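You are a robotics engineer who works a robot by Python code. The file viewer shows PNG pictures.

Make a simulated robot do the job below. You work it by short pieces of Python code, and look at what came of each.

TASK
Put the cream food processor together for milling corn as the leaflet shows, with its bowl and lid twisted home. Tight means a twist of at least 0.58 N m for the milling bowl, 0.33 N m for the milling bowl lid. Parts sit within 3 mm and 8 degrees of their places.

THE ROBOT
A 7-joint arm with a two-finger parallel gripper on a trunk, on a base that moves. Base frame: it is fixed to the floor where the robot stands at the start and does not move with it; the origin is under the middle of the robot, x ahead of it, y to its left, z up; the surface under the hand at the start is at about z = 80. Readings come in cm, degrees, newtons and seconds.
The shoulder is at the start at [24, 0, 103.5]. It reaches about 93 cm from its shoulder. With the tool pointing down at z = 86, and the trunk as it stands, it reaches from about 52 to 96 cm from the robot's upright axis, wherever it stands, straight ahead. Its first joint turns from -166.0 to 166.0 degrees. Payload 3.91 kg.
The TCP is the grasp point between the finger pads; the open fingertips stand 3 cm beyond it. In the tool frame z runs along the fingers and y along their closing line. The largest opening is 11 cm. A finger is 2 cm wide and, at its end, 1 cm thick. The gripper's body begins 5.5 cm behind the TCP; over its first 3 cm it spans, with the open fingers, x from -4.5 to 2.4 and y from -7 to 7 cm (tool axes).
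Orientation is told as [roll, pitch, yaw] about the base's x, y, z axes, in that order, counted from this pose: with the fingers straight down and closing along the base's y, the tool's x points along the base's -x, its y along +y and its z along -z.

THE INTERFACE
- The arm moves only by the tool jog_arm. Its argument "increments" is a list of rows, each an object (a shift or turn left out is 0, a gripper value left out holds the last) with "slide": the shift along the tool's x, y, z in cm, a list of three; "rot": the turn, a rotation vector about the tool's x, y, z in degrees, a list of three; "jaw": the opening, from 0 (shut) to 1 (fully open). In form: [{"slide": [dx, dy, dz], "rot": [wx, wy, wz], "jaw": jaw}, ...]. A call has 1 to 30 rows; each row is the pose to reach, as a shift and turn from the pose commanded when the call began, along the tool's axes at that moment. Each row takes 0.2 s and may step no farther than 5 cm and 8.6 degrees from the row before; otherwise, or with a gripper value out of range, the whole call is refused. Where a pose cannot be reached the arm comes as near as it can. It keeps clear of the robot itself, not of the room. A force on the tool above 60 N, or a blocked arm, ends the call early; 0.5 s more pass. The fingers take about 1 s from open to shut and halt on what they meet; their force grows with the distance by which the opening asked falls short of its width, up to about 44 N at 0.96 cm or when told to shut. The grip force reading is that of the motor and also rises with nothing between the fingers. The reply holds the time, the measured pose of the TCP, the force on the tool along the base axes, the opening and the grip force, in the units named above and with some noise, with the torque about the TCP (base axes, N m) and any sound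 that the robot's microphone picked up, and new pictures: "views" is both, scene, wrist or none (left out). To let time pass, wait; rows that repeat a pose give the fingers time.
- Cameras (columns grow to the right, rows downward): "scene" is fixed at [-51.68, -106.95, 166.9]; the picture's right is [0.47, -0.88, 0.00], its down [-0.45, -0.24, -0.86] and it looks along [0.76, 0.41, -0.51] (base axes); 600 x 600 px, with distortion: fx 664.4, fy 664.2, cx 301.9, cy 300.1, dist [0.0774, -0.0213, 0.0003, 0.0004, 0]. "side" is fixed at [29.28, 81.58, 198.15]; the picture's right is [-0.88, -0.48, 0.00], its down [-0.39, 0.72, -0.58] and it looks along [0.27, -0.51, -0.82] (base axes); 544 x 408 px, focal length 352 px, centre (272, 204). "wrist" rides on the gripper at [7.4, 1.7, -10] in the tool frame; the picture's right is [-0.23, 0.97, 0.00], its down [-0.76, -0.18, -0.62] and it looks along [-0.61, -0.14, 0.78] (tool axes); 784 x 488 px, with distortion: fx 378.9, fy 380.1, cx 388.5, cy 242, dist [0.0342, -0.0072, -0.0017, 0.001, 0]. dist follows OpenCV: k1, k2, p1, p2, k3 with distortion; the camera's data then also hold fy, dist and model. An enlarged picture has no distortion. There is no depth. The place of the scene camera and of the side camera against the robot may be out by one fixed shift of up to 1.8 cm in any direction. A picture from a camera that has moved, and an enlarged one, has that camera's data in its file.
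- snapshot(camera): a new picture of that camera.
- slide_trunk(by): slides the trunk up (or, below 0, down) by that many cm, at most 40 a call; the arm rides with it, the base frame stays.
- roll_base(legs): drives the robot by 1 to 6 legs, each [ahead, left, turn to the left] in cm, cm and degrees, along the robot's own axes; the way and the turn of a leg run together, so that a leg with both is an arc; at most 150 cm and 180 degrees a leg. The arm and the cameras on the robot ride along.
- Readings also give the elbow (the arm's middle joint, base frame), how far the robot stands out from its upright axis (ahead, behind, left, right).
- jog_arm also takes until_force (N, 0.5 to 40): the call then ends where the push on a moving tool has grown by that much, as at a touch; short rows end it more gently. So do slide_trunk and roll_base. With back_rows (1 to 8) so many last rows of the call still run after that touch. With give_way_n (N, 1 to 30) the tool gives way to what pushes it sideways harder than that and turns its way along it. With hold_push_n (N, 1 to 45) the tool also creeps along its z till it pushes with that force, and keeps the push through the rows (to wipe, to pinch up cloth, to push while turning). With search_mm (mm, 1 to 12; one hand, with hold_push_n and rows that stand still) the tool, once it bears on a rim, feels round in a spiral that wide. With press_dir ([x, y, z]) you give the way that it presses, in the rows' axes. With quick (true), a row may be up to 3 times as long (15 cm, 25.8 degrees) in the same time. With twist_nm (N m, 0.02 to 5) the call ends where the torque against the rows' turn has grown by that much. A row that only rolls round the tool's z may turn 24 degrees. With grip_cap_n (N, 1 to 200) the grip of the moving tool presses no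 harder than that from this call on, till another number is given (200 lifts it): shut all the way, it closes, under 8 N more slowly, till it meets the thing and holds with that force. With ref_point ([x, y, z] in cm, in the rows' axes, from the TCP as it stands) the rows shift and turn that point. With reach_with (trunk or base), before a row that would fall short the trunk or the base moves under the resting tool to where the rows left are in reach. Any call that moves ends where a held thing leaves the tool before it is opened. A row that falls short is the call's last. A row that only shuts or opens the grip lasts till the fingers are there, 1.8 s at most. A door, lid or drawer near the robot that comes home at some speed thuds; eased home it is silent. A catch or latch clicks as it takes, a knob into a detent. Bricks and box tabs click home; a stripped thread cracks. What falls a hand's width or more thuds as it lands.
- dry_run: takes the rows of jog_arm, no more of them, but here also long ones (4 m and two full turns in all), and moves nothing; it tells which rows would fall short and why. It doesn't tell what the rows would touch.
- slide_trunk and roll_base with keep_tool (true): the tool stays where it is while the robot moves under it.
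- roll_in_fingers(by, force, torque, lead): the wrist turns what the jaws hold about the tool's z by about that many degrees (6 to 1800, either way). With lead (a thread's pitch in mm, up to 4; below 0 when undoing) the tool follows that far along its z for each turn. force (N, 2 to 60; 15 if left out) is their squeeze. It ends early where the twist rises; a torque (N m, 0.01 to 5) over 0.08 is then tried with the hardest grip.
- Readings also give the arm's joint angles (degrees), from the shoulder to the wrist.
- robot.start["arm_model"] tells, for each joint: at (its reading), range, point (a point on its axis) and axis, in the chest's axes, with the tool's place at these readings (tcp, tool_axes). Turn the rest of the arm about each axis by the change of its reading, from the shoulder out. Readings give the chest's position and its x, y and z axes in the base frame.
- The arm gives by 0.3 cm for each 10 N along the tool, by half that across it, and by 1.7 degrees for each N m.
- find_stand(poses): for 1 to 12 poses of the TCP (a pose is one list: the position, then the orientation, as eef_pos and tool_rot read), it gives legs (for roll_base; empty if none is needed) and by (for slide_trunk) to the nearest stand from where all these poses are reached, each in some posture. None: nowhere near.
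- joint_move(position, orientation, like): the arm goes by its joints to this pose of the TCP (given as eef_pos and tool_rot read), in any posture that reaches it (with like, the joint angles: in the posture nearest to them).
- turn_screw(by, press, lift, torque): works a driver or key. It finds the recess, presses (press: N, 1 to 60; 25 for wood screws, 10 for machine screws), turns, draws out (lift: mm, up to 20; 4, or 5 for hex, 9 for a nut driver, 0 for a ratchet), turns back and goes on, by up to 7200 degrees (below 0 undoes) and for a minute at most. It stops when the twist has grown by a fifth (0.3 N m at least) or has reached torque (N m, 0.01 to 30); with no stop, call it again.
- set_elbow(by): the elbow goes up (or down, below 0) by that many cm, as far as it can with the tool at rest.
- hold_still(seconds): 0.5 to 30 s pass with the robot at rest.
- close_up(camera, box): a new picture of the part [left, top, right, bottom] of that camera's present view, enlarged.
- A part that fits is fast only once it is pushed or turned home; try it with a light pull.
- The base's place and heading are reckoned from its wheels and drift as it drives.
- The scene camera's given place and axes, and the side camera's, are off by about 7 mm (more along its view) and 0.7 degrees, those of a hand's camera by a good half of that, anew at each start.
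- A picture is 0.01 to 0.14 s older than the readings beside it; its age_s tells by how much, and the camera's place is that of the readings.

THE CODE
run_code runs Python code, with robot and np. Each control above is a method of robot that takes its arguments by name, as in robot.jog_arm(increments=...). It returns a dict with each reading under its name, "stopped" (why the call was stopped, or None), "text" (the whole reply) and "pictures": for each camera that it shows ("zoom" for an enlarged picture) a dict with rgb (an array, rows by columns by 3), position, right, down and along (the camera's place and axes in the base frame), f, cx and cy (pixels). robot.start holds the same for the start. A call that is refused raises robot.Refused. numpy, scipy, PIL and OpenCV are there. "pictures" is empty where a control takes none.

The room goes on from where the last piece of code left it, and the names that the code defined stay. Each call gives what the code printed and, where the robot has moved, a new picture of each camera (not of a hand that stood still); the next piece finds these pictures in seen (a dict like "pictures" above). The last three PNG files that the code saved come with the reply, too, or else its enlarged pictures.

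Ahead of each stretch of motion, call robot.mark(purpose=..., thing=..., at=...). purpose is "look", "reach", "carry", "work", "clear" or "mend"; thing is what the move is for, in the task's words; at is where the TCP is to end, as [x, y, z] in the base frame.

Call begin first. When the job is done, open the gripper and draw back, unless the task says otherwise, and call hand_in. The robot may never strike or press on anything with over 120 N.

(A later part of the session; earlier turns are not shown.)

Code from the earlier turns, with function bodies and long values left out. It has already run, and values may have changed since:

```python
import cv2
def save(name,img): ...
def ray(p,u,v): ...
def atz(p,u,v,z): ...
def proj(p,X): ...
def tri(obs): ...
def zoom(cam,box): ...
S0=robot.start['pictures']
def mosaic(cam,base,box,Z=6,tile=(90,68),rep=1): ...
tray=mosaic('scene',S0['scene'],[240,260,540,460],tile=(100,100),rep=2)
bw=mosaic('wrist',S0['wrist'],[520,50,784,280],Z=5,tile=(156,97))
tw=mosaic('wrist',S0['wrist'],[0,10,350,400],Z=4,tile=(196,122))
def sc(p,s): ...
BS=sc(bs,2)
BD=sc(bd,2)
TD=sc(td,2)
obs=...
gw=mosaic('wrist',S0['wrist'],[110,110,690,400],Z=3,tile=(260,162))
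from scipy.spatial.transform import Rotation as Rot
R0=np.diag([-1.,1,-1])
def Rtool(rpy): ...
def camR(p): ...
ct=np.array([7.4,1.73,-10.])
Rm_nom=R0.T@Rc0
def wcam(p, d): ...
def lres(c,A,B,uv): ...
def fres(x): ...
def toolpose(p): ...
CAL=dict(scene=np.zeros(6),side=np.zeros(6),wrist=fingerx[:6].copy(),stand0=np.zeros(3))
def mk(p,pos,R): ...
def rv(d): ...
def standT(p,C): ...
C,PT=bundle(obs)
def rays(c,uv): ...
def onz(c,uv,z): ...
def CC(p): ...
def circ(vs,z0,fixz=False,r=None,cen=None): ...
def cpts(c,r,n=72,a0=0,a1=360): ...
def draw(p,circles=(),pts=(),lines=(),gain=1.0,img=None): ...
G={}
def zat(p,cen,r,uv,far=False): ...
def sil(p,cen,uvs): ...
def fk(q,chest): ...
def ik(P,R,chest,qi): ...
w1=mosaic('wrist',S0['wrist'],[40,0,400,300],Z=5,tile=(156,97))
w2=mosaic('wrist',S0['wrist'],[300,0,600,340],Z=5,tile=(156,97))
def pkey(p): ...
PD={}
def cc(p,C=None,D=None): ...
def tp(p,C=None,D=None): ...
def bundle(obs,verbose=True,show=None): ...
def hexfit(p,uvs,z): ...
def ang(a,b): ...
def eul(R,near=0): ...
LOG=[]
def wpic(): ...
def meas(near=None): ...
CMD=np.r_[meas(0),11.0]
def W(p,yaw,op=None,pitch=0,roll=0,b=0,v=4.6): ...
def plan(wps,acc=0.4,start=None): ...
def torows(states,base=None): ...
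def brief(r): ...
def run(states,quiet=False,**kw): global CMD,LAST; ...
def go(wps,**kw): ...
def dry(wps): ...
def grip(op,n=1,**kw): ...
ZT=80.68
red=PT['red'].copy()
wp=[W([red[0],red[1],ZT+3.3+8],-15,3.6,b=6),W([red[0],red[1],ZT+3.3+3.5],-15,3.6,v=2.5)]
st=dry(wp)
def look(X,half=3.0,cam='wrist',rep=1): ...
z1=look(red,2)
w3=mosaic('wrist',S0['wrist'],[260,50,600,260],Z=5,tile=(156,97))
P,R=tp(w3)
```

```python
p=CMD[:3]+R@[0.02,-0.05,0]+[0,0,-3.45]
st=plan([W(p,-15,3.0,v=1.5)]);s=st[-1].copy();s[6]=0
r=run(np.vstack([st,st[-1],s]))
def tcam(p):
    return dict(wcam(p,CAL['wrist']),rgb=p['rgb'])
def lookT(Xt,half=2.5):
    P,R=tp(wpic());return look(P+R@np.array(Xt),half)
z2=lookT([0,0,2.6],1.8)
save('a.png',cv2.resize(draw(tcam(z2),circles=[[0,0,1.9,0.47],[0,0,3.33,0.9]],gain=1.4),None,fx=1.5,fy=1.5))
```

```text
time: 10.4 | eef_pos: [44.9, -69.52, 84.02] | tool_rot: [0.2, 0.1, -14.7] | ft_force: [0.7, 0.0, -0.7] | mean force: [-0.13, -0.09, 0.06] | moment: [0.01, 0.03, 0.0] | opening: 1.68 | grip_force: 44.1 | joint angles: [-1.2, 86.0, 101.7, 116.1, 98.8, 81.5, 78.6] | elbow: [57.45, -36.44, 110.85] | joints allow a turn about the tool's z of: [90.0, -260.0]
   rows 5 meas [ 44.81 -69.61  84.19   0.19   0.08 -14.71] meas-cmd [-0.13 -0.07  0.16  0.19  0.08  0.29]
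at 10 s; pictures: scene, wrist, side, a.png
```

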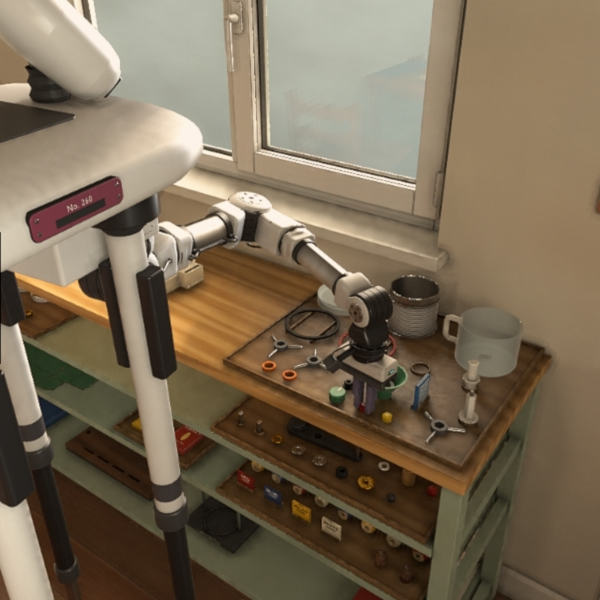

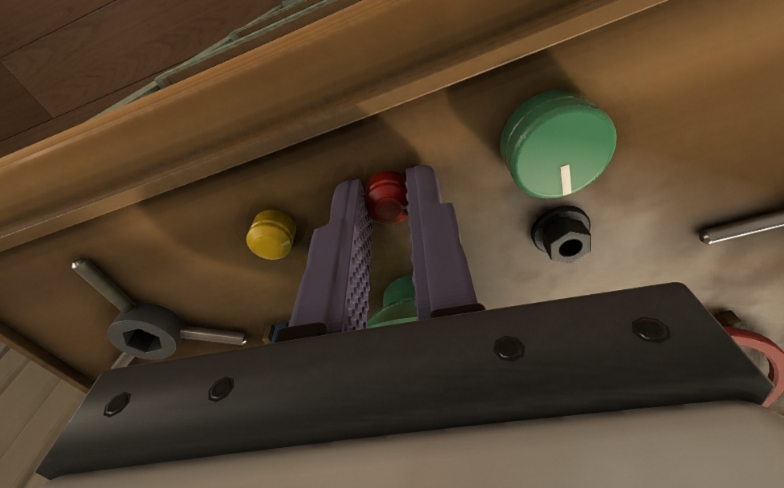

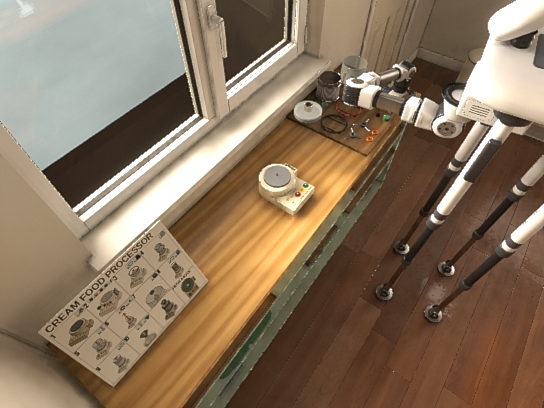

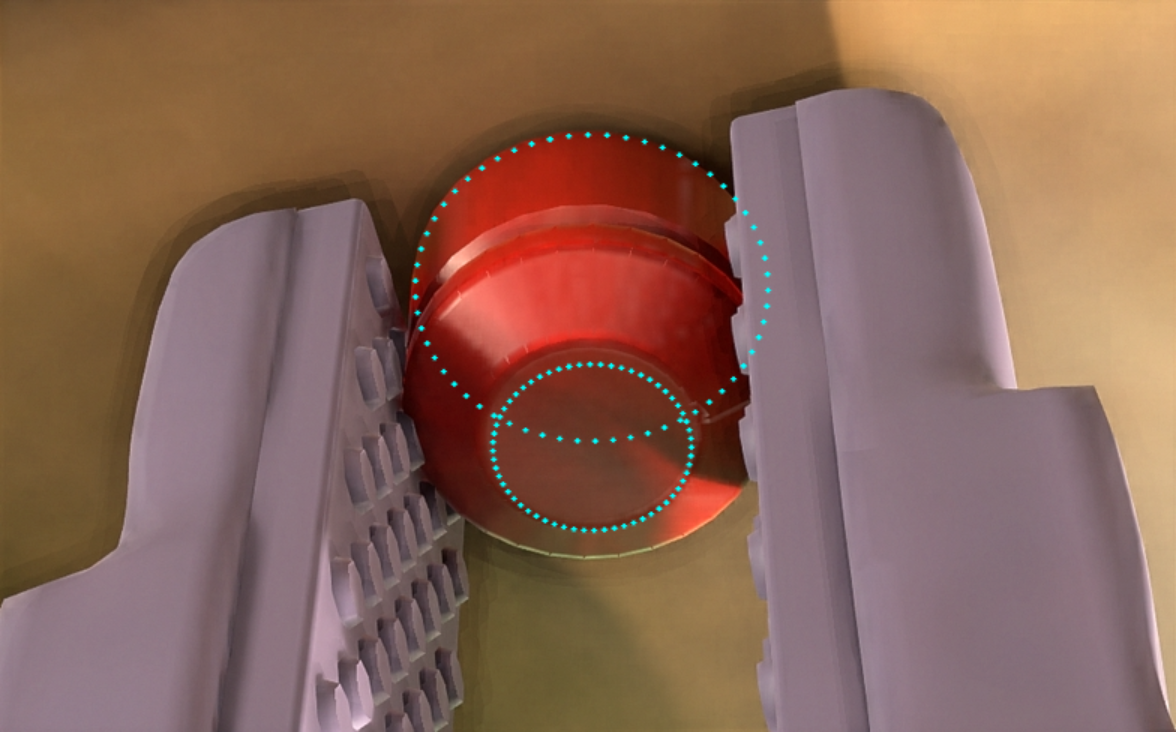

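```python
def fuse(p,r):
    P,R=toolpose(p);R2=Rtool(r['tool_rot'])
    Rm=rv(0.35*np.degrees(Rot.from_matrix(R2@R.T).as_rotvec()))@R
    p['_tp']=(0.8*np.array(r['eef_pos'])+0.2*P,Rm);p['_key']=pkey(p);return p
for p in (gw,bw,tw): fuse(p,dict(eef_pos=[50.28,-23.44,110.0],tool_rot=[-0.1,0.1,0.1]))
for p in (w1,w2): fuse(p,dict(eef_pos=[47.84,-56.76,110.05],tool_rot=[-0.1,0.1,0.0]))
fuse(w3,dict(eef_pos=[44.9,-69.57,87.48],tool_rot=[0.3,0.15,-14.75]))
def wpic():
    w=robot.snapshot(camera='wrist')['pictures']['wrist'];w['kind']='wrist';return fuse(w,LAST)
def meas(near=None):
    P,R=wpic()['_tp'];return np.r_[P,eul(R,CMD[5] if near is None else near)]
_zoom=zoom
def zoom(cam,box):
    z=_zoom(cam,box);z['kind']=cam
    return fuse(z,LAST) if cam=='wrist' else z
def wmos(box,Z=5,rep=1):
    m=mosaic('wrist',S0['wrist'],box,Z=Z,tile=(int(784/Z),int(488/Z)),rep=rep);m['kind']='wrist';return fuse(m,LAST)
SP=[0.05,0.08];PD.clear()
bundle(obs,show=['yel','red','pinR','pinC'])
pr=PT['pinR']
wp=[W([CMD[0],CMD[1],94],-15,0,b=7),W([pr[0],pr[1],96],35,b=4),W([pr[0],pr[1],pr[2]+3+3.33],35,v=2.5)]
st=dry(wp)
robot.mark(purpose='carry',thing='red STOP button cap',at=[pr[0],pr[1],87.7])
r=run(st)
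w4=wmos([230,60,560,260]);save('a.png',draw(w4,pts=list(PT.values())))
```

```text
{'scene': array([ 0.3 ,  0.21, -0.22, -0.04,  0.11, -0.14]), 'side': array([ 0.52, -0.59, -0.42, -0.13, -0.25,  0.33]), 'wrist': array([ 0.33,  0.07, -0.08, -0.14,  0.29,  0.05]), 'stand0': array([-0.08,  0.08, -0.08])} cost 36.6 163
sd wrist [0.05 0.02 0.08 0.07 0.15 0.11] fing [ 5.56  0.99  3.    2.34  2.51  4.59 -6.34]
  pose [ 38.33 -66.04  97.7 ] [ 0.02  0.04 -0.02 -0.01  0.    0.02]
  pose [ 40.45 -55.07 120.02] [-0.02 -0.04 -0.    0.02  0.01 -0.02]
  pose [ 42.94 -21.54 120.1 ] [-0.    0.    0.02 -0.05 -0.01 -0.  ]
pinR [62.05  1.48 85.03] [0.19 0.2  0.12] [(1, 1), (0, 0), (1, 0)]
pinC [72.37  0.06 89.85] [0.2  0.21 0.12] [(0, 0), (0, 1)]
red [ 44.92 -69.54  82.11] [0.07 0.07 0.11] [(0, 1), (0, -1), (-1, 0), (2, 0)]
yel [ 44.21 -74.68  82.11] [0.07 0.08 0.11] [(0, 1), (0, 0), (0, -1), (0, 1)]
21 every row is in reach
time: 15.0 | eef_pos: [61.99, 1.43, 91.52] | tool_rot: [0.1, 0.0, 35.1] | ft_force: [-0.1, 0.0, -0.2] | moment: [-0.01, -0.03, 0.0] | opening: 1.68 | grip_force: 43.9 | joint angles: [-88.7, 88.6, 91.7, 95.9, 91.7, 88.6, 137.7] | elbow: [25.74, 2.41, 113.2] | joints allow a turn about the tool's z of: [30.0, -310.0]
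   rows 21 meas [61.99  1.45 91.54  0.2   0.03 35.04] meas-cmd [-0.06 -0.03  0.19  0.2   0.03  0.04]
at 15 s; pictures: scene, wrist, side, a.png
```

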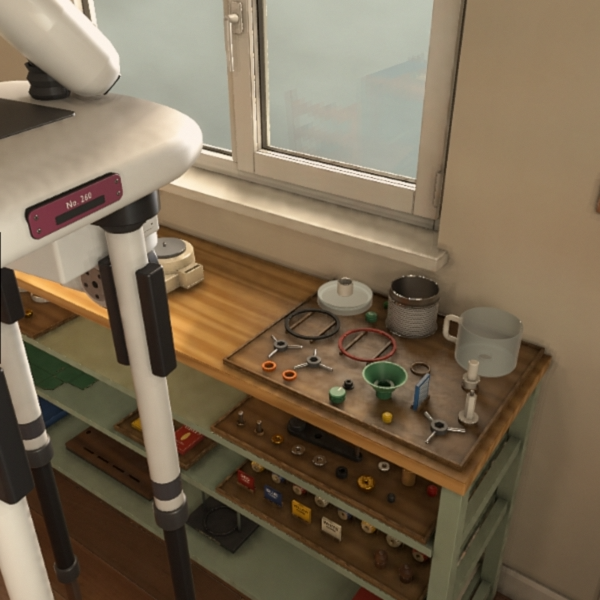

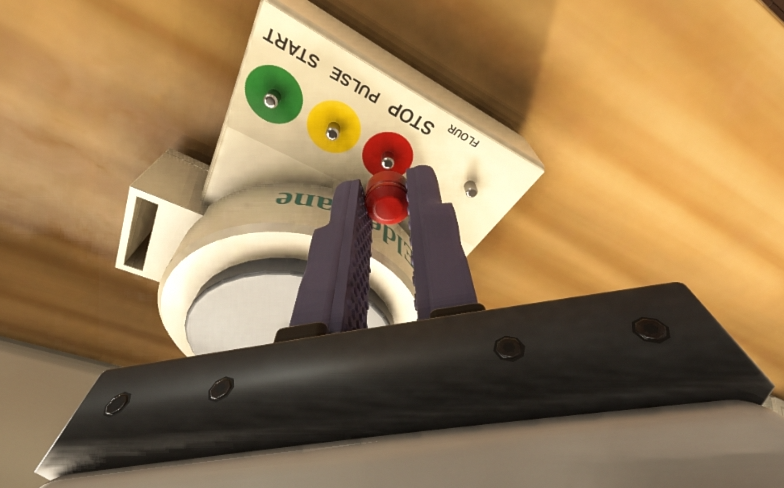

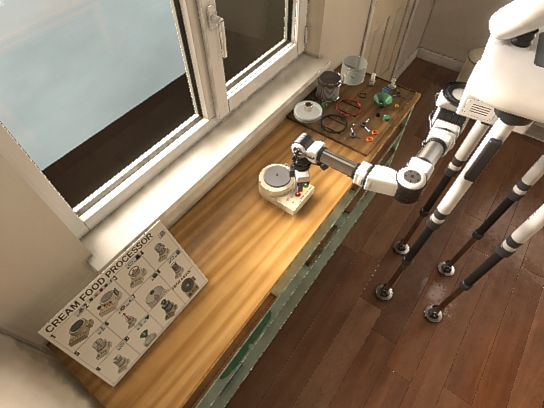

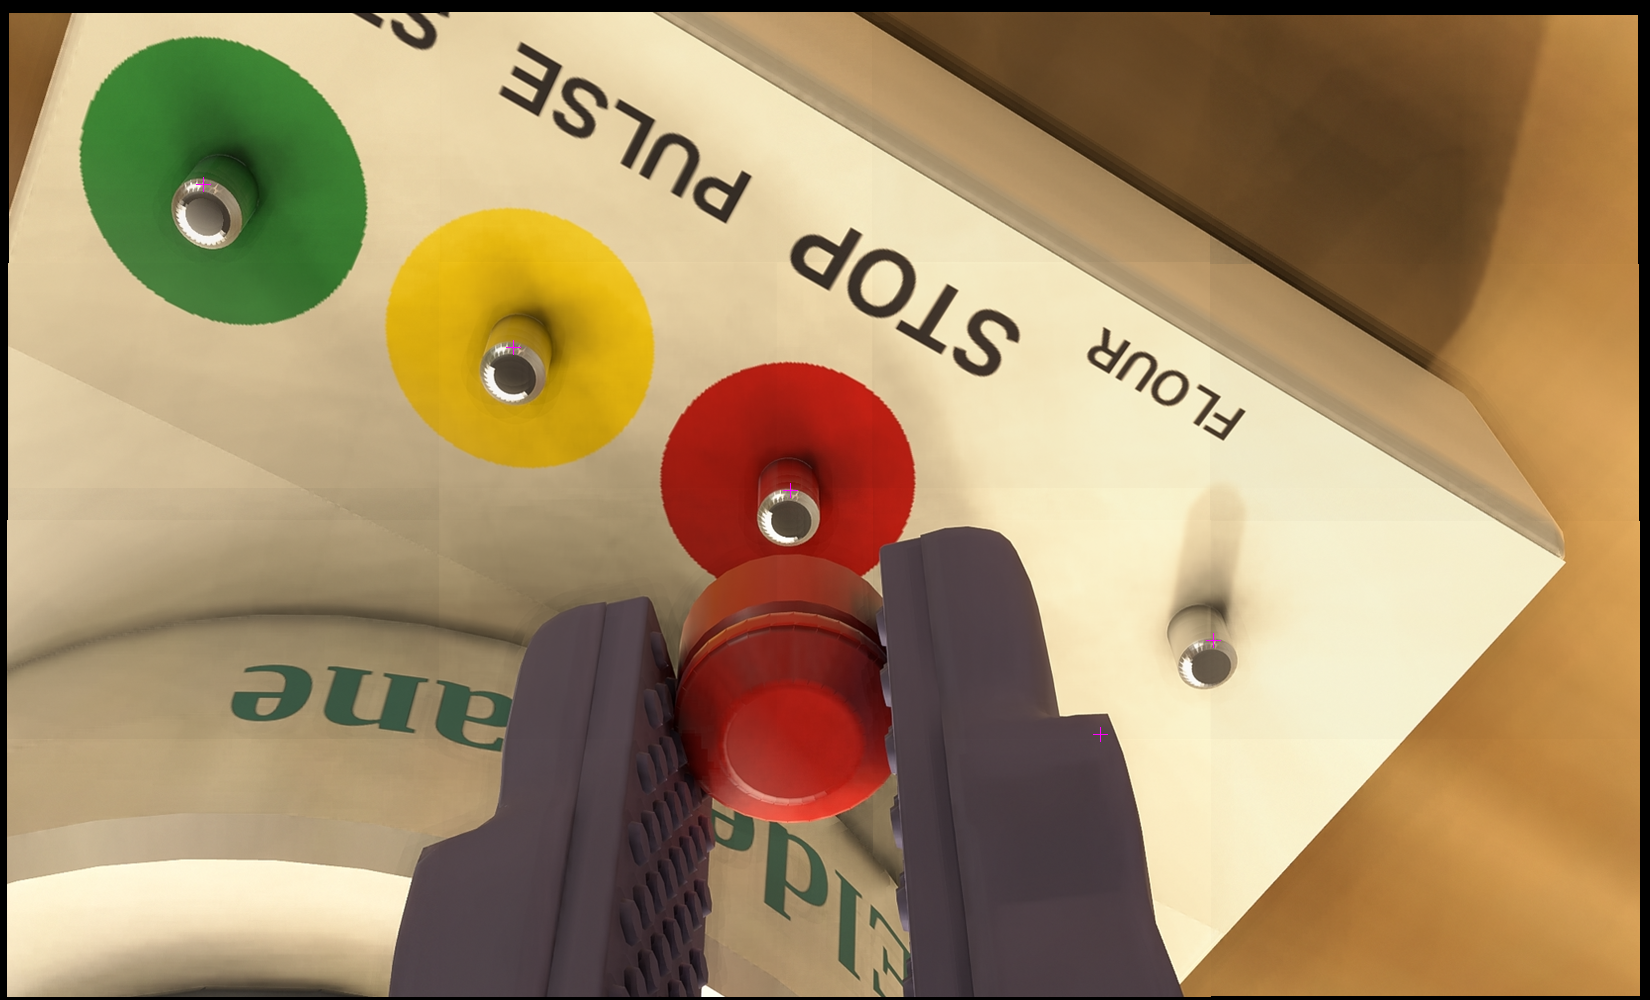

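```python
for n,u,v in [('pinG',206,216),('pinY',514,375),('pinR',789,520),('pinK',1211,667)]: obs[n].append((w4,u,v))
bundle(obs,show=['pinK','pinR','pinY','pinG','pinC','red'])
P,R=tp(w4);print('pin in tool',R.T@(PT['pinR']-P))
w5=wmos([90,130,340,370]);save('a.png',draw(w5,pts=list(PT.values()),circles=[[*PT['pinC'][:2],PT['pinC'][2]-0.97,5.5]]))
s1=look([62,1.5,87],5,'side',rep=3);s1=dict(sc(s1,2),rgb=cv2.resize(s1['rgb'],None,fx=2,fy=2,interpolation=cv2.INTER_CUBIC))
save('b.png',draw(s1,circles=[[*(P+R@[0.02,0,3.33]),0.9]],pts=[PT['pinR'],P+R@[1,0.85,3],P+R@[-1,0.85,3],P+R@[1,-0.85,3]]))
```

```text
{'scene': array([-0.02,  0.36, -0.25, -0.01,  0.05, -0.28]), 'side': array([ 0.8 , -0.3 , -0.24, -0.12, -0.3 ,  0.18]), 'wrist': array([ 0.35,  0.08, -0.08, -0.15,  0.22,  0.12]), 'stand0': array([ 0.02,  0.13, -0.15])} cost 38.5 171
sd wrist [0.05 0.02 0.07 0.07 0.14 0.09] fing [ 5.56  1.    3.    2.35  2.52  4.6  -6.34]
  pose [ 38.33 -66.04  97.7 ] [ 0.02  0.05 -0.03 -0.   -0.    0.01]
  pose [ 40.45 -55.07 120.02] [-0.   -0.03  0.02  0.03 -0.   -0.07]
  pose [ 42.94 -21.54 120.1 ] [ 0.    0.    0.05 -0.03 -0.01 -0.  ]
  pose [ 54.97  -1.31 101.65] [-0.02 -0.01 -0.03 -0.01  0.01  0.  ]
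pinK [62.24  6.15 85.03] [0.08 0.07 0.1 ] [(0, 1), (1, 1), (1, 1), (-1, 0)]
pinR [62.3   1.58 85.03] [0.08 0.06 0.1 ] [(2, 0), (0, 0), (1, 0), (0, -1)]
pinY [61.89 -1.28 85.02] [0.08 0.06 0.1 ] [(0, 0), (1, -1), (0, 0), (0, 1)]
pinG [61.48 -4.16 85.03] [0.07 0.05 0.1 ] [(0, 1), (0, -1), (0, 1), (0, 0)]
pinC [72.61  0.12 89.87] [0.1  0.08 0.11] [(0, 0), (0, 1)]
red [ 44.95 -69.53  82.07] [0.07 0.07 0.1 ] [(0, 1), (0, -1), (-1, 0), (2, 0)]
pin in tool [-0.35 -0.1   6.48]
at 15 s; pictures: a.png, b.png
```

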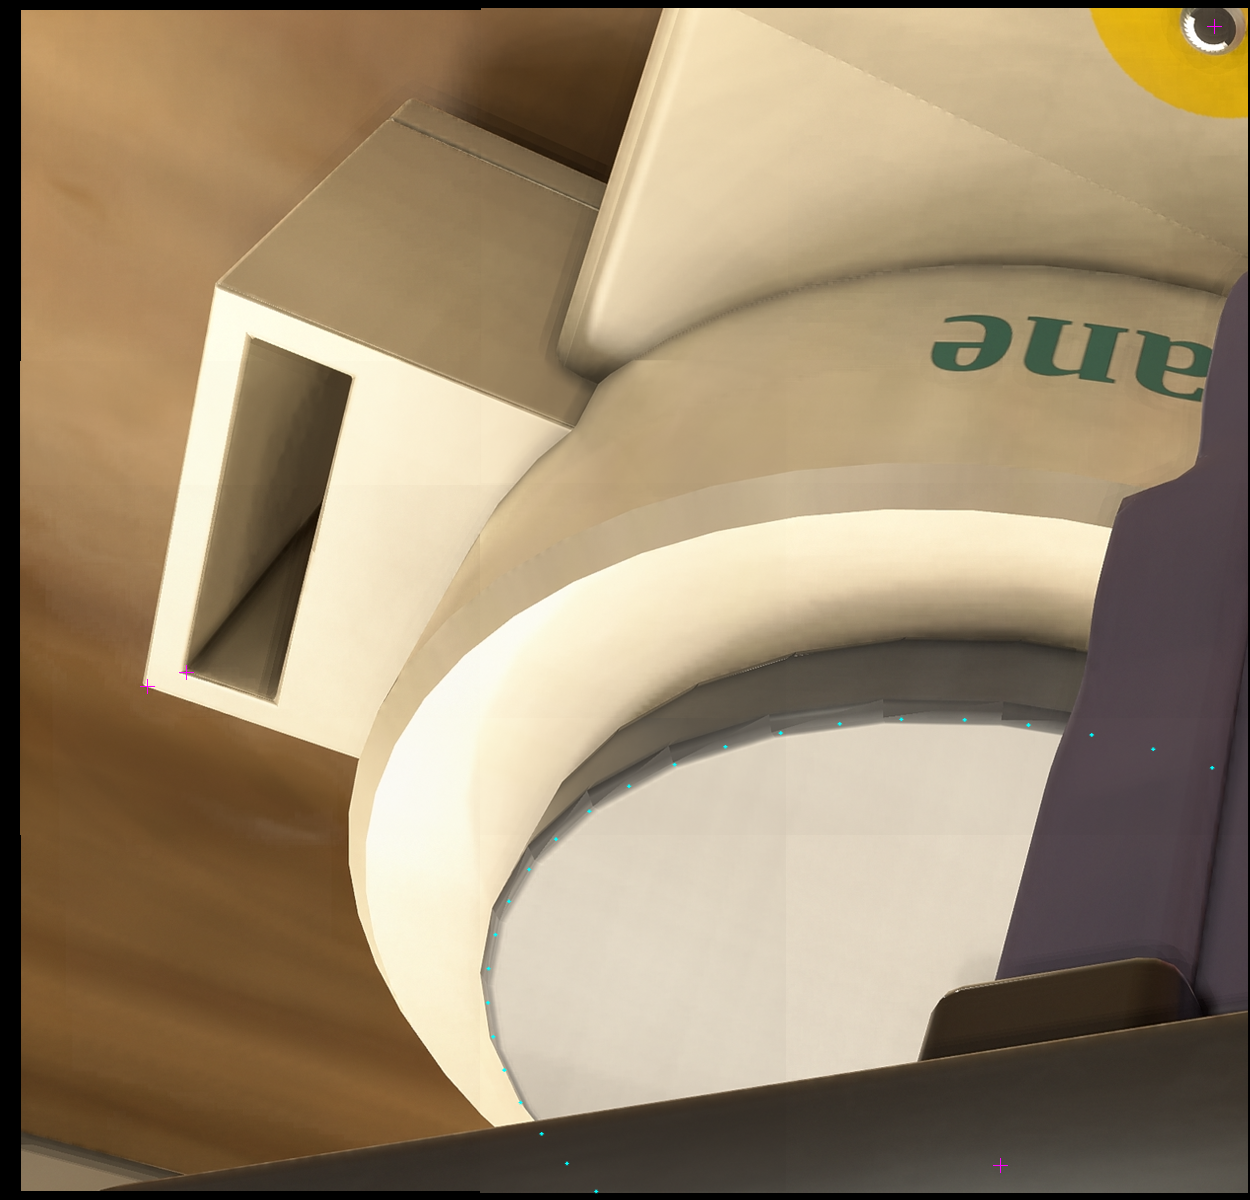

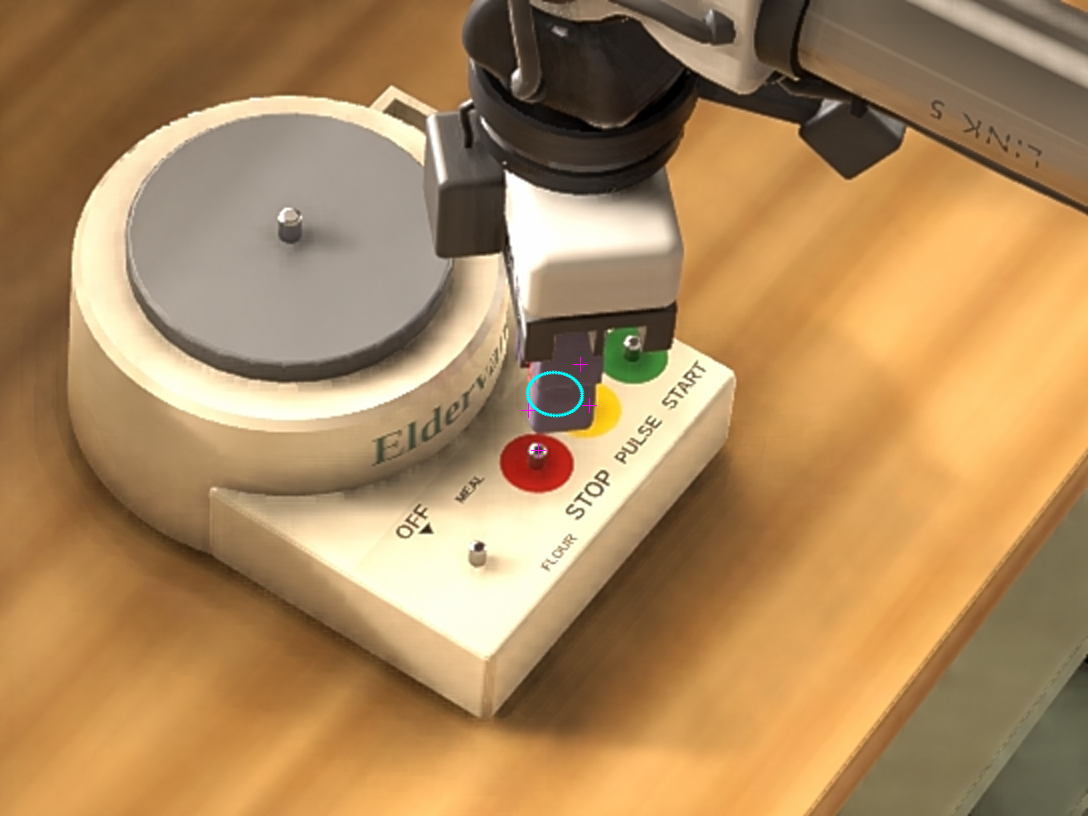

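```python
obs['slotFar'].append((w5,187,672));obs['boxFar'].append((w5,143,684))
held=np.array([0.02,0,3.33])
d=PT['pinR']-(P+R@held);print(d)
p=CMD[:3]+d
st=plan([W(p+[0,0,1.2],35,b=0.6),W(p+[0,0,0.3],35,v=0.6),W(p+[0,0,-0.72-0.9],35,v=0.25)])
robot.mark(purpose='work',thing='red STOP button cap',at=list(p+[0,0,-0.72]))
print(p,len(st))
r=run(st,until_force=18)
z2=lookT([0,0,2.6],2.2)
save('a.png',cv2.resize(draw(tcam(z2),circles=[[0.02,0,1.9,0.47],[0.02,0,3.33,0.9]],gain=1.2),None,fx=1.5,fy=1.5))
```

```text
[ 0.35  0.14 -3.15]
[62.41  1.62 88.21] 11
time: 18.6 | eef_pos: [62.29, 1.55, 87.75] | tool_rot: [0.3, 0.0, 34.9] | ft_force: [-0.5, -0.1, 4.4] | moment: [0.03, 0.05, -0.03] | opening: 1.68 | grip_force: 44.0 | joint angles: [-87.9, 86.1, 94.9, 94.2, 94.5, 85.6, 138.2] | elbow: [26.74, 2.27, 111.79] | joints allow a turn about the tool's z of: [30.0, -320.0] | heard: snap | stopped in row 11: the force on the tool changed by as much as was asked; the commanded pose now lies on the row's line, as far along as the tool got
   rows 11 meas [62.32  1.56 87.77  0.34  0.03 34.95] meas-cmd [-0.08 -0.06  1.18  0.34  0.03 -0.05]
at 19 s; pictures: scene, wrist, side, a.png
```

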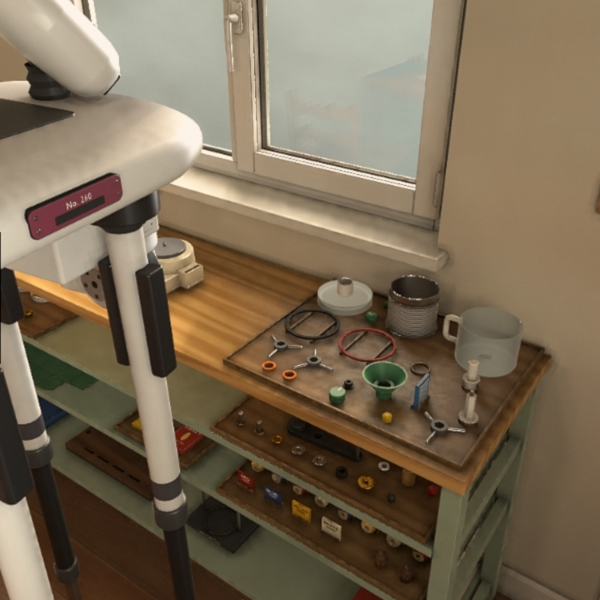

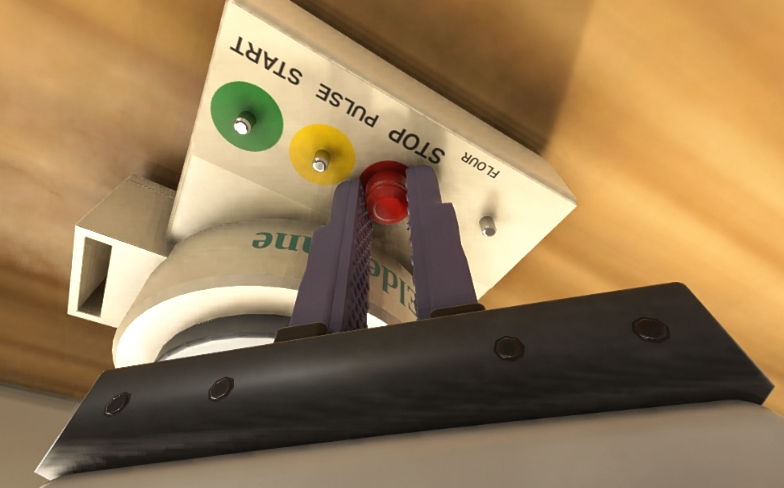

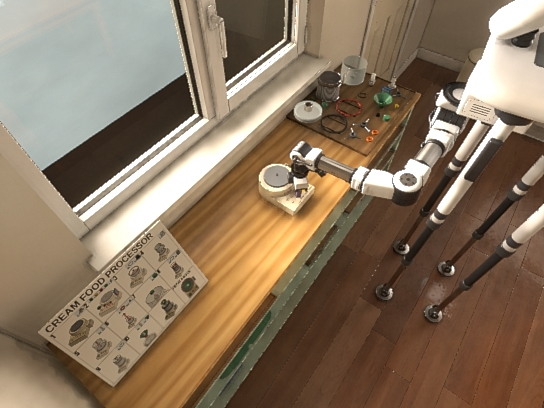

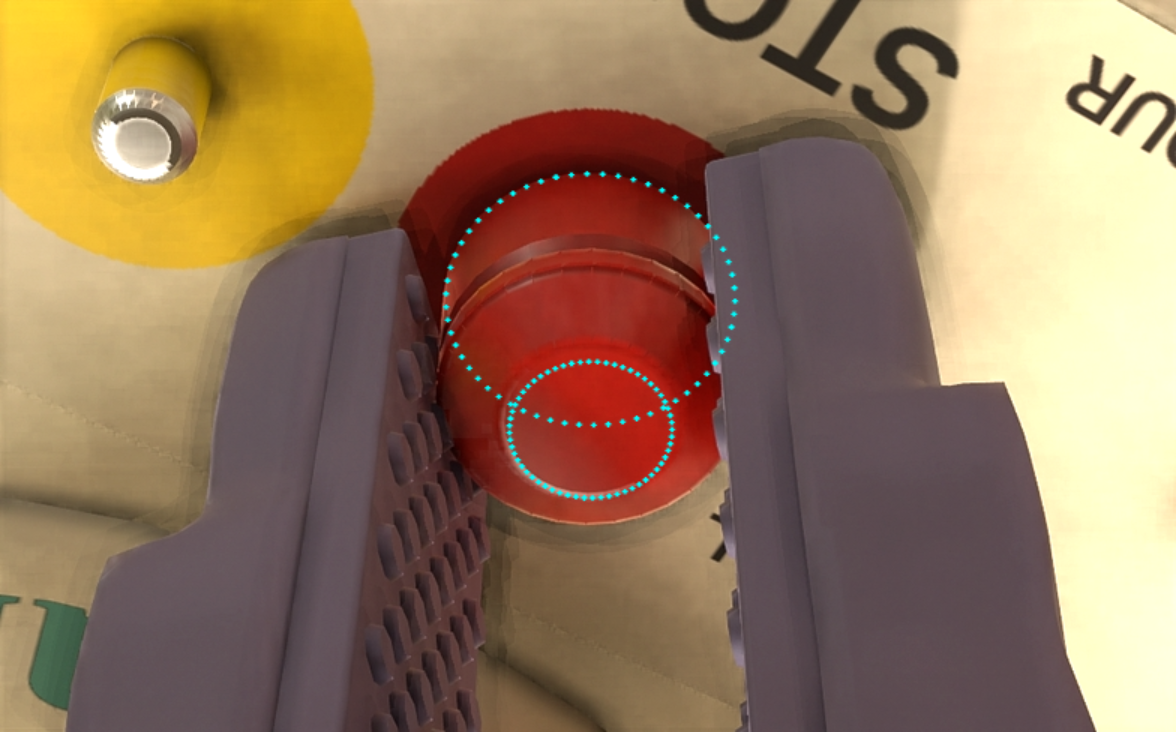

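```python
def refit():
    G['disc']=circ([(BS,[(526,345),(815,210),(1032,298),(740,429),(600,255)]),(BD,[(224,312),(388,184),(551,312),(388,434)])],89)
    G['bringO']=circ([(tray,[(268,383),(435,291),(601,380),(435,467)]),(w2,[(753,1030),(1000,1228),(1180,1160),(870,1200)])],81.6)
    G['rringO']=circ([(tray,[(591,503),(760,407),(936,503),(770,602)]),(w2,[(134,1050),(671,1050),(405,1271),(400,820)])],81.6)
    G['scrTop']=circ([(tray,[(897,163),(1040,93),(1196,170),(1050,238)]),(TD,[(468,388),(600,311),(738,396),(605,473)]),(w2,[(320,1604),(130,1665),(430,1622)])],91)
    G['bowlTop']=circ([(tray,[(1313,357),(1470,282),(1688,403),(1540,476)]),(TD,[(751,205),(885,124),(880,295),(780,155)])],91)
    G['tube']=circ([(tray,[(583,128),(631,107),(680,128),(631,150)]),(TD,[(296,711),(345,681),(393,711),(345,742)])],86.5)
    G['hopTop']=circ([(tray,[(734,682),(865,607),(1003,692),(870,769)]),(w1,[(794,620),(985,442),(1281,720),(1095,898)])],86)
    for k,v in G.items(): print(k,v[0],round(v[1],3))
refit()
SILL=tri([(cc(tray),1171,8),(cc(TD),612,187)])[0];print('sill',SILL,'grn',PT['grn'],'nut',PT['nut'])
PSI=-7.7;U=np.array([np.cos(np.radians(PSI)),np.sin(np.radians(PSI)),0]);Vv=np.array([-U[1],U[0],0]);ZZ=np.array([0,0,1.])
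def cyl(c,r,z0,z1,ri=None):
    c=np.array(c[:2])
    def f(X):
        rr=np.linalg.norm(X[:,:2]-c,axis=1);a=rr-r if ri is None else np.maximum(rr-r,ri-rr);b=np.maximum(z0-X[:,2],X[:,2]-z1)
        return np.hypot(np.maximum(a,0),np.maximum(b,0))+np.minimum(np.maximum(a,b),0)
    return f
def box(o,ur,vr,zr):
    o=np.array([o[0],o[1],0.])
    def f(X):
        q=np.c_[(X-o)@U,(X-o)@Vv,X[:,2]];lo=np.array([ur[0],vr[0],zr[0]]);hi=np.array([ur[1],vr[1],zr[1]])
        d=np.maximum(lo-q,q-hi);return np.linalg.norm(np.maximum(d,0),axis=1)+np.minimum(d.max(1),0)
    return f
ZT=80.65;cC=PT['pinC']
OB=dict(sill=box(SILL,[0,30],[0,150],[95,97.7]),wall=box([90.1,-41.4],[0.3,30],[-200,200],[0,96]),wall2=box([90.1,-41.4],[0.3,30],[-200,-25],[0,200]),floor=lambda X:X[:,2]-ZT,
 trayback=box([90.1,-41.4],[-0.8,0.3],[-56,0],[80,81.3]),
 screen=cyl(G['scrTop'][0],5.7,80,91.05,5.45),scrfl=cyl(G['scrTop'][0],6.1,89,89.35,5.5),scrfoot=cyl(G['scrTop'][0],6.1,80,81,5.5),lid=cyl(G['tube'][0],6.9,80,83.35),tube=cyl(G['tube'][0],2,80,86.5),nut=cyl(PT['nut'],1.42,80,82.5),
 bowl=cyl(G['bowlTop'][0],6.5,80,90.4,6.2),handle=cyl(np.array(G['bowlTop'][0][:2])+Vv[:2]*8.7,1.6,82.5,89.2),hop=cyl(G['hopTop'][0],4.5,83.5,85.85),hop2=cyl(G['hopTop'][0],2.6,80,84),
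 bring=cyl(G['bringO'][0],6.5,80,82.1,5.65),rring=cyl(G['rringO'][0],6.5,80,82,5.75),push=cyl(PT['push'],1.65,80,87.4),shaft=cyl(PT['shaft'],1.0,80,88.1),shaftfl=cyl(PT['shaft'],1.9,80,82),
 filt=box((PT['filt1']+PT['filt2'])/2,[-2.5,2.5],[-.4,.4],[80,86.8]),knob=cyl(PT['knob'],1.7,80,82.3),yel=cyl(PT['yel'],.9,80,82.1),coup=cyl(PT['coup'],1.2,80,82.1),
 dome=cyl(cC,7.4,80,87.92),disc=cyl(cC,5.6,80,88.9),pinC=cyl(cC,.4,80,89.9),deck=box(cC,[-14,0],[-7.3,7.3],[80,84.35]),fbox=box(cC,[-3.1,3.1],[-10.4,-6],[80,85.1]),
 pinR=cyl(PT['pinR'],.9,80,85.85),pinY=cyl(PT['pinY'],.3,80,85.05),pinK=cyl(PT['pinK'],.3,80,85.05))
def bpts(xr,yr,zr,s=0.5):
    g=np.stack(np.meshgrid(*[np.linspace(a,b,max(2,int(np.ceil((b-a)/s))+1)) for a,b in (xr,yr,zr)],indexing='ij'),-1)
    m=np.ones(g.shape[:3],bool);m[1:-1,1:-1,1:-1]=False;return g[m]
def cyp(r,z0,z1): return np.vstack([cpts([0,0,z],r,30) for z in np.arange(z0,z1+.1,1)])
CAMC=ct+CAL['wrist'][:3]-Rm_nom[:,2]*1.3
BODY=np.vstack([bpts([-2.4,2.4],[-5.75,5.75],[-10,-5.5],.7),bpts([-4.5,-2.4],[-2.2,2.2],[-11,-5.5],.7),cyp(3.7,-13.5,-10),cyp(4.6,-25.5,-13.5),bpts([-1.4,1.4],[-1.4,1.4],[-1.4,1.4],.7)@Rm_nom.T+CAMC])
def gpts(op):
    h=op/2;f=np.vstack([bpts([-1,1],[h,h+1],[0.3,3],.34),bpts([-1,1],[h,h+1.5],[-5.5,0.3])]);return np.vstack([f,f*[1,-1,1],BODY])
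def clear(s,skip=(),extra=None,op=None):
    X=gpts(s[6] if op is None else op)
    if extra is not None: X=np.vstack([X,extra])
    X=s[:3]+X@Rtool(s[3:6]).T
    return {k:float(f(X).min()) for k,f in OB.items() if k not in skip}
def chk(states,skip=(),extra=None,op=None,n=4):
    m={}
    for i,s in enumerate(states):
        for k,v in clear(s,skip,extra,op).items():
            if k not in m or v<m[k][0]: m[k]=(round(v,2),i)
    print('clearance',sorted(m.items(),key=lambda t:t[1])[:n])
g=PT['grn']
def gpose(yaw,pitch,op=3.0):
    R=Rtool([0,pitch,yaw]);c=np.array([g[0],g[1],ZT+0.25])
    return np.r_[c-R@[0.75,0,3]+[0,0,0.25*np.sin(np.radians(-pitch))],0,pitch,yaw,op]
for yaw in (-30,-40,-50,-60,-70):
    for pitch in (-25,-30,-35,-40,-45):
        c=clear(gpose(yaw,pitch),skip=('floor',));o=sorted(c.items(),key=lambda t:t[1])[:3];print(yaw,pitch,[(k,round(v,1)) for k,v in o])
P,R=tp(w4);save('a.png',draw(s1,pts=P+BODY[::3]@R.T))
```

```text
disc [72.55  0.13 88.89  5.52] 0.031
bringO [ 66.62 -47.07  82.15   6.48] 0.077
bringI [ 66.79 -46.91  82.06   5.66] 0.055
rringO [ 64.84 -61.84  81.99   6.49] 0.017
rringI [ 64.94 -61.7   81.95   5.78] 0.085
scrTop [ 78.67 -67.23  91.05   5.66] 0.062
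bowlTop [ 72.68 -86.31  90.41   6.46] 0.078
lidTop [ 81.42 -48.56  83.16   6.98] 0.182
tube [ 81.37 -48.72  86.51   1.93] 0.064
hopTop [ 51.12 -71.25  85.79   4.49] 0.009
sill [ 80.74 -70.87  97.68] grn [ 83.74 -59.26  82.04] nut [ 76.5  -57.98  82.46]
-30 -25 [('sill', -0.9), ('screen', -0.1), ('scrfl', -0.0)]
-30 -30 [('sill', -0.2), ('screen', -0.1), ('scrfl', -0.0)]
-30 -35 [('screen', -0.1), ('scrfl', -0.0), ('lid', 0.4)]
-30 -40 [('scrfl', -0.1), ('screen', -0.1), ('lid', 0.2)]
-30 -45 [('screen', -0.1), ('scrfl', -0.1), ('lid', 0.1)]
-40 -25 [('sill', -0.9), ('scrfl', -0.2), ('screen', -0.1)]
-40 -30 [('sill', -0.5), ('screen', -0.1), ('scrfl', -0.1)]
-40 -35 [('screen', -0.1), ('scrfl', -0.0), ('sill', 0.2)]
-40 -40 [('screen', -0.1), ('scrfl', -0.1), ('tube', 0.0)]
-40 -45 [('tube', -0.4), ('scrfl', 0.1), ('lid', 0.1)]
-50 -25 [('sill', -0.9), ('screen', -0.1), ('scrfl', 0.1)]
-50 -30 [('sill', -0.8), ('screen', -0.0), ('scrfl', 0.3)]
-50 -35 [('sill', -0.1), ('screen', 0.4), ('scrfl', 0.5)]
-50 -40 [('lid', 0.5), ('sill', 0.6), ('tube', 0.7)]
-50 -45 [('tube', -0.0), ('lid', 0.2), ('scrfoot', 1.0)]
-60 -25 [('sill', -1.2), ('screen', 0.0), ('wall', 0.1)]
-60 -30 [('sill', -1.1), ('trayback', 0.6), ('wall', 0.6)]
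-60 -35 [('sill', -0.5), ('trayback', 0.7), ('screen', 0.9)]
-60 -40 [('sill', -0.1), ('trayback', 0.8), ('screen', 0.9)]
-60 -45 [('tube', 0.4), ('lid', 0.4), ('sill', 0.7)]
-70 -25 [('sill', -1.2), ('wall', -0.5), ('trayback', 0.4)]
-70 -30 [('sill', -1.3), ('wall', -0.2), ('trayback', 0.5)]
-70 -35 [('sill', -1.2), ('wall', 0.2), ('trayback', 0.6)]
-70 -40 [('sill', -0.8), ('wall', 0.5), ('trayback', 0.7)]
-70 -45 [('sill', -0.2), ('lid', 0.4), ('trayback', 0.7)]
at 19 s; pictures: a.png
```

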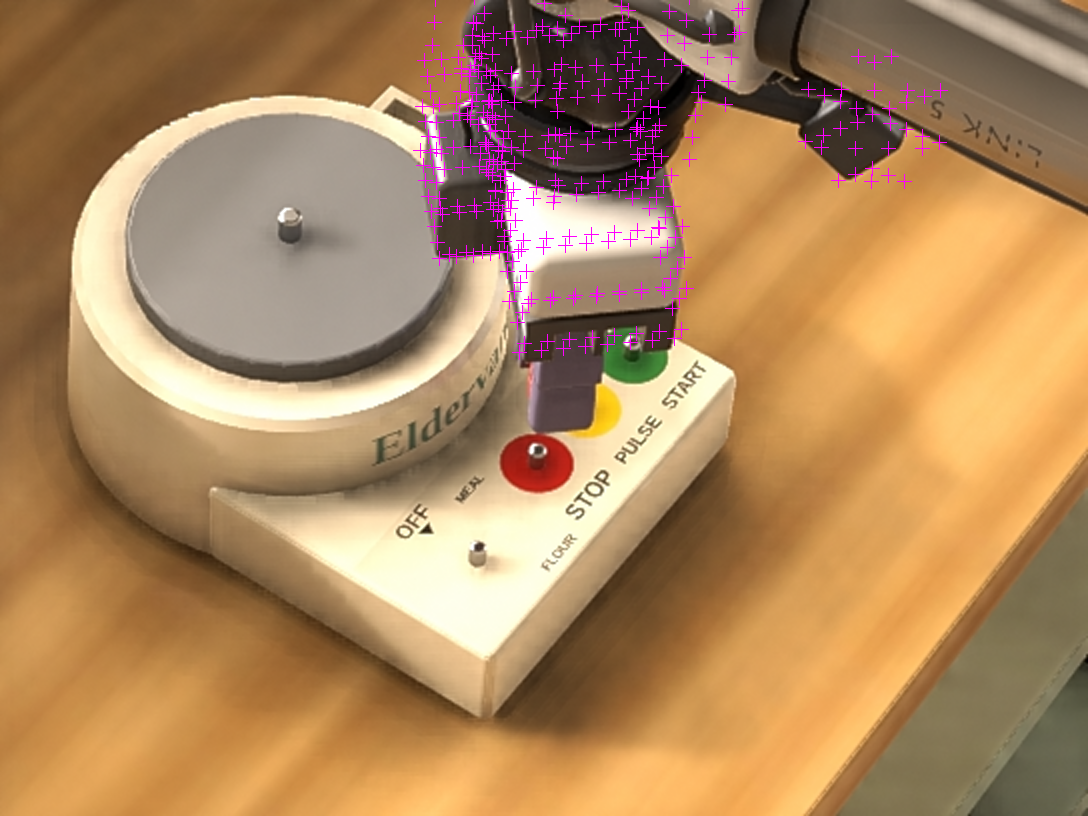

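```python
s2=look([64,3,95],6,'side',rep=3);s2=dict(sc(s2,2),rgb=cv2.resize(s2['rgb'],None,fx=2,fy=2,interpolation=cv2.INTER_CUBIC))
P,R=tp(wpic())
def bl(xr,yr,zr):
    c=np.array([[x,y,z] for z in zr for x,y in ((xr[0],yr[0]),(xr[1],yr[0]),(xr[1],yr[1]),(xr[0],yr[1]))]);return c[[0,1,2,3,0,4,5,1,5,6,2,6,7,3,7,4]]
save('a.png',draw(s2,lines=[P+bl([-4.5,-2.4],[-2.2,2.2],[-11,-5.5])@R.T,P+bl([-2.4,2.4],[-5.75,5.75],[-10,-5.5])@R.T],gain=1.5))
for yaw,pitch in [(-50,-40),(-45,-39)]:
    sg=gpose(yaw,pitch);Rg=Rtool(sg[3:6])
    wp=[W(CMD[:3]+[0,0,10],35,3,b=7),W(sg[:3]-Rg[:,2]*13,yaw,3,pitch,b=6),W(sg[:3],yaw,3,pitch)]
    st=dry(wp);chk(st[2:],skip=('floor',),op=3)
    q=np.array(LAST['joint angles']);ch=np.array(LAST['chest position'])
    for s in st: q,e=ik(s[:3],Rtool(s[3:6]),ch,q)
    print(q,e,fk(q,ch)[2][3])
```

```text
19 every row is in reach
clearance [('sill', (0.32, 14)), ('lid', (0.55, 16)), ('tube', (0.68, 16)), ('scrfl', (0.69, 16))]
[-29.92  72.96  93.86  87.36 114.62  46.13 167.97] 2.8493987809148324e-06 [ 52.88 -19.3  103.35]
19 every row is in reach
clearance [('scrfl', (0.3, 16)), ('screen', (0.35, 16)), ('lid', (0.49, 16)), ('tube', (0.51, 16))]
[-29.07  74.18  95.    88.44 119.14  47.62 158.5 ] 2.822171358306041e-06 [ 53.26 -19.66 104.02]
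at 19 s; pictures: scene, wrist, side, a.png
```

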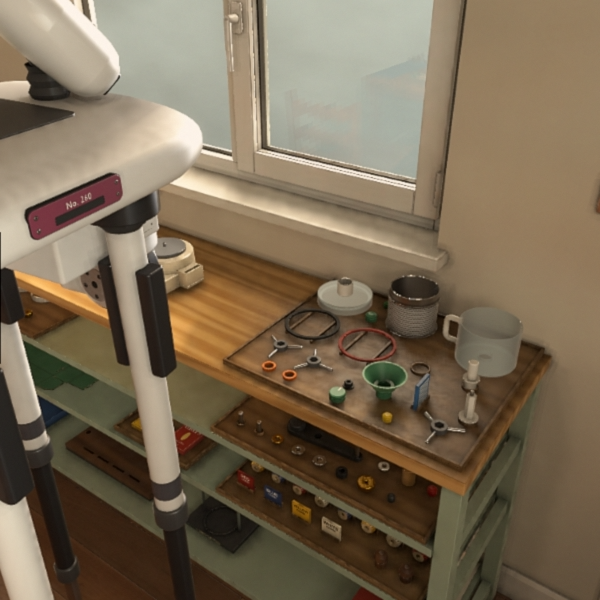

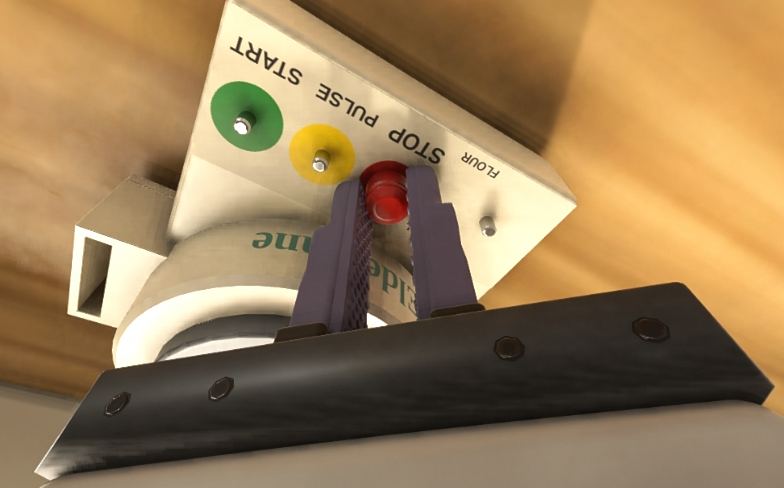

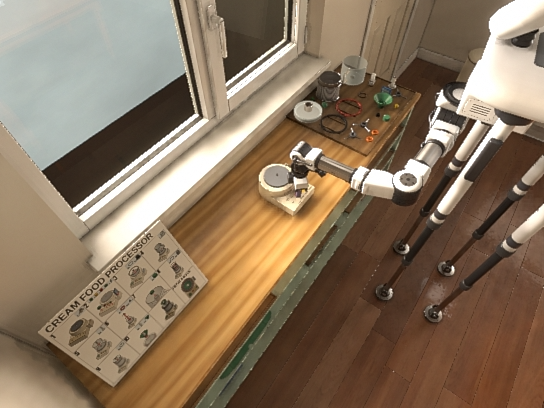

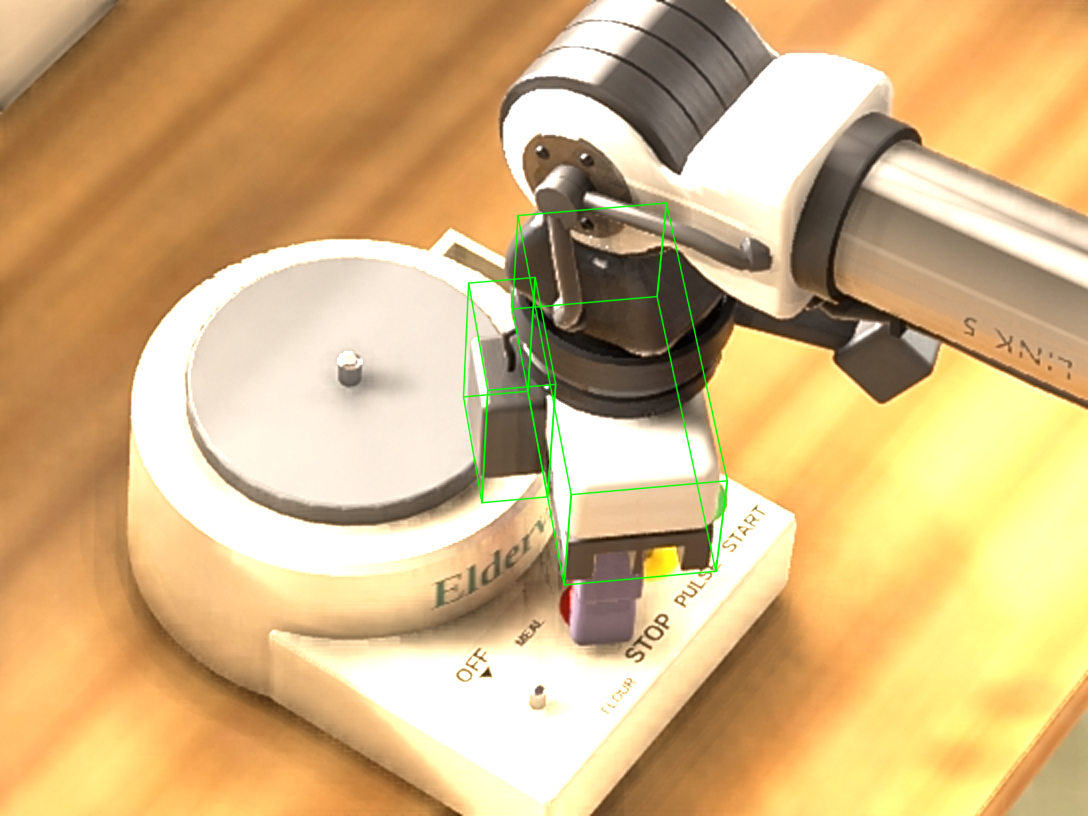

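```python
CAMC=ct+CAL['wrist'][:3]-Rm_nom[:,2]*0.3
BODY=np.vstack([bpts([-2.4,2.4],[-5.6,5.6],[-10,-5.5],.7),bpts([-4.5,-2.4],[-1.5,1.5],[-9.2,-5.5],.7),cyp(3.55,-13.5,-10),cyp(4.0,-16.5,-13.5),cyp(5.4,-25,-17),bpts([-1.25,1.25],[-1.25,1.25],[-1.25,1.25],.7)@Rm_nom.T+CAMC,np.linspace([3.4,.8,-13.3],CAMC,8)+[0,0,.6]])
res=[]
for yaw in (-44,-48,-52,-56,-60):
    for pitch in (-32,-34,-36,-38,-40,-42):
        sg=gpose(yaw,pitch,2.8);Rg=Rtool(sg[3:6]);m={}
        for t in np.arange(0,9,1.):
            s=sg.copy();s[:3]-=Rg[:,2]*t
            for k,v in clear(s,skip=('floor',)).items(): m[k]=min(m.get(k,99),v)
        o=sorted(m.items(),key=lambda t:t[1])[:4];res.append((o[0][1],yaw,pitch,[(k,round(v,2)) for k,v in o]))
for x in sorted(res,reverse=True)[:8]: print(x[1:])
```

```text
(-48, -40, [('lid', 0.52), ('scrfl', 0.55), ('tube', 0.58), ('sill', 0.63)])
(-52, -42, [('tube', 0.5), ('lid', 0.5), ('sill', 0.52), ('trayback', 0.99)])
(-48, -42, [('tube', 0.27), ('lid', 0.4), ('scrfl', 0.76), ('scrfoot', 1.02)])
(-44, -40, [('scrfl', 0.25), ('tube', 0.32), ('lid', 0.44), ('screen', 0.45)])
(-44, -38, [('screen', 0.21), ('scrfl', 0.25), ('lid', 0.55), ('tube', 0.56)])
(-48, -38, [('sill', 0.19), ('scrfl', 0.42), ('lid', 0.64), ('screen', 0.64)])
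(-44, -42, [('tube', 0.14), ('lid', 0.32), ('scrfl', 0.32), ('screen', 0.69)])
(-52, -40, [('sill', 0.08), ('lid', 0.63), ('tube', 0.81), ('trayback', 0.94)])
at 19 s; pictures: none, as the robot has not moved
```

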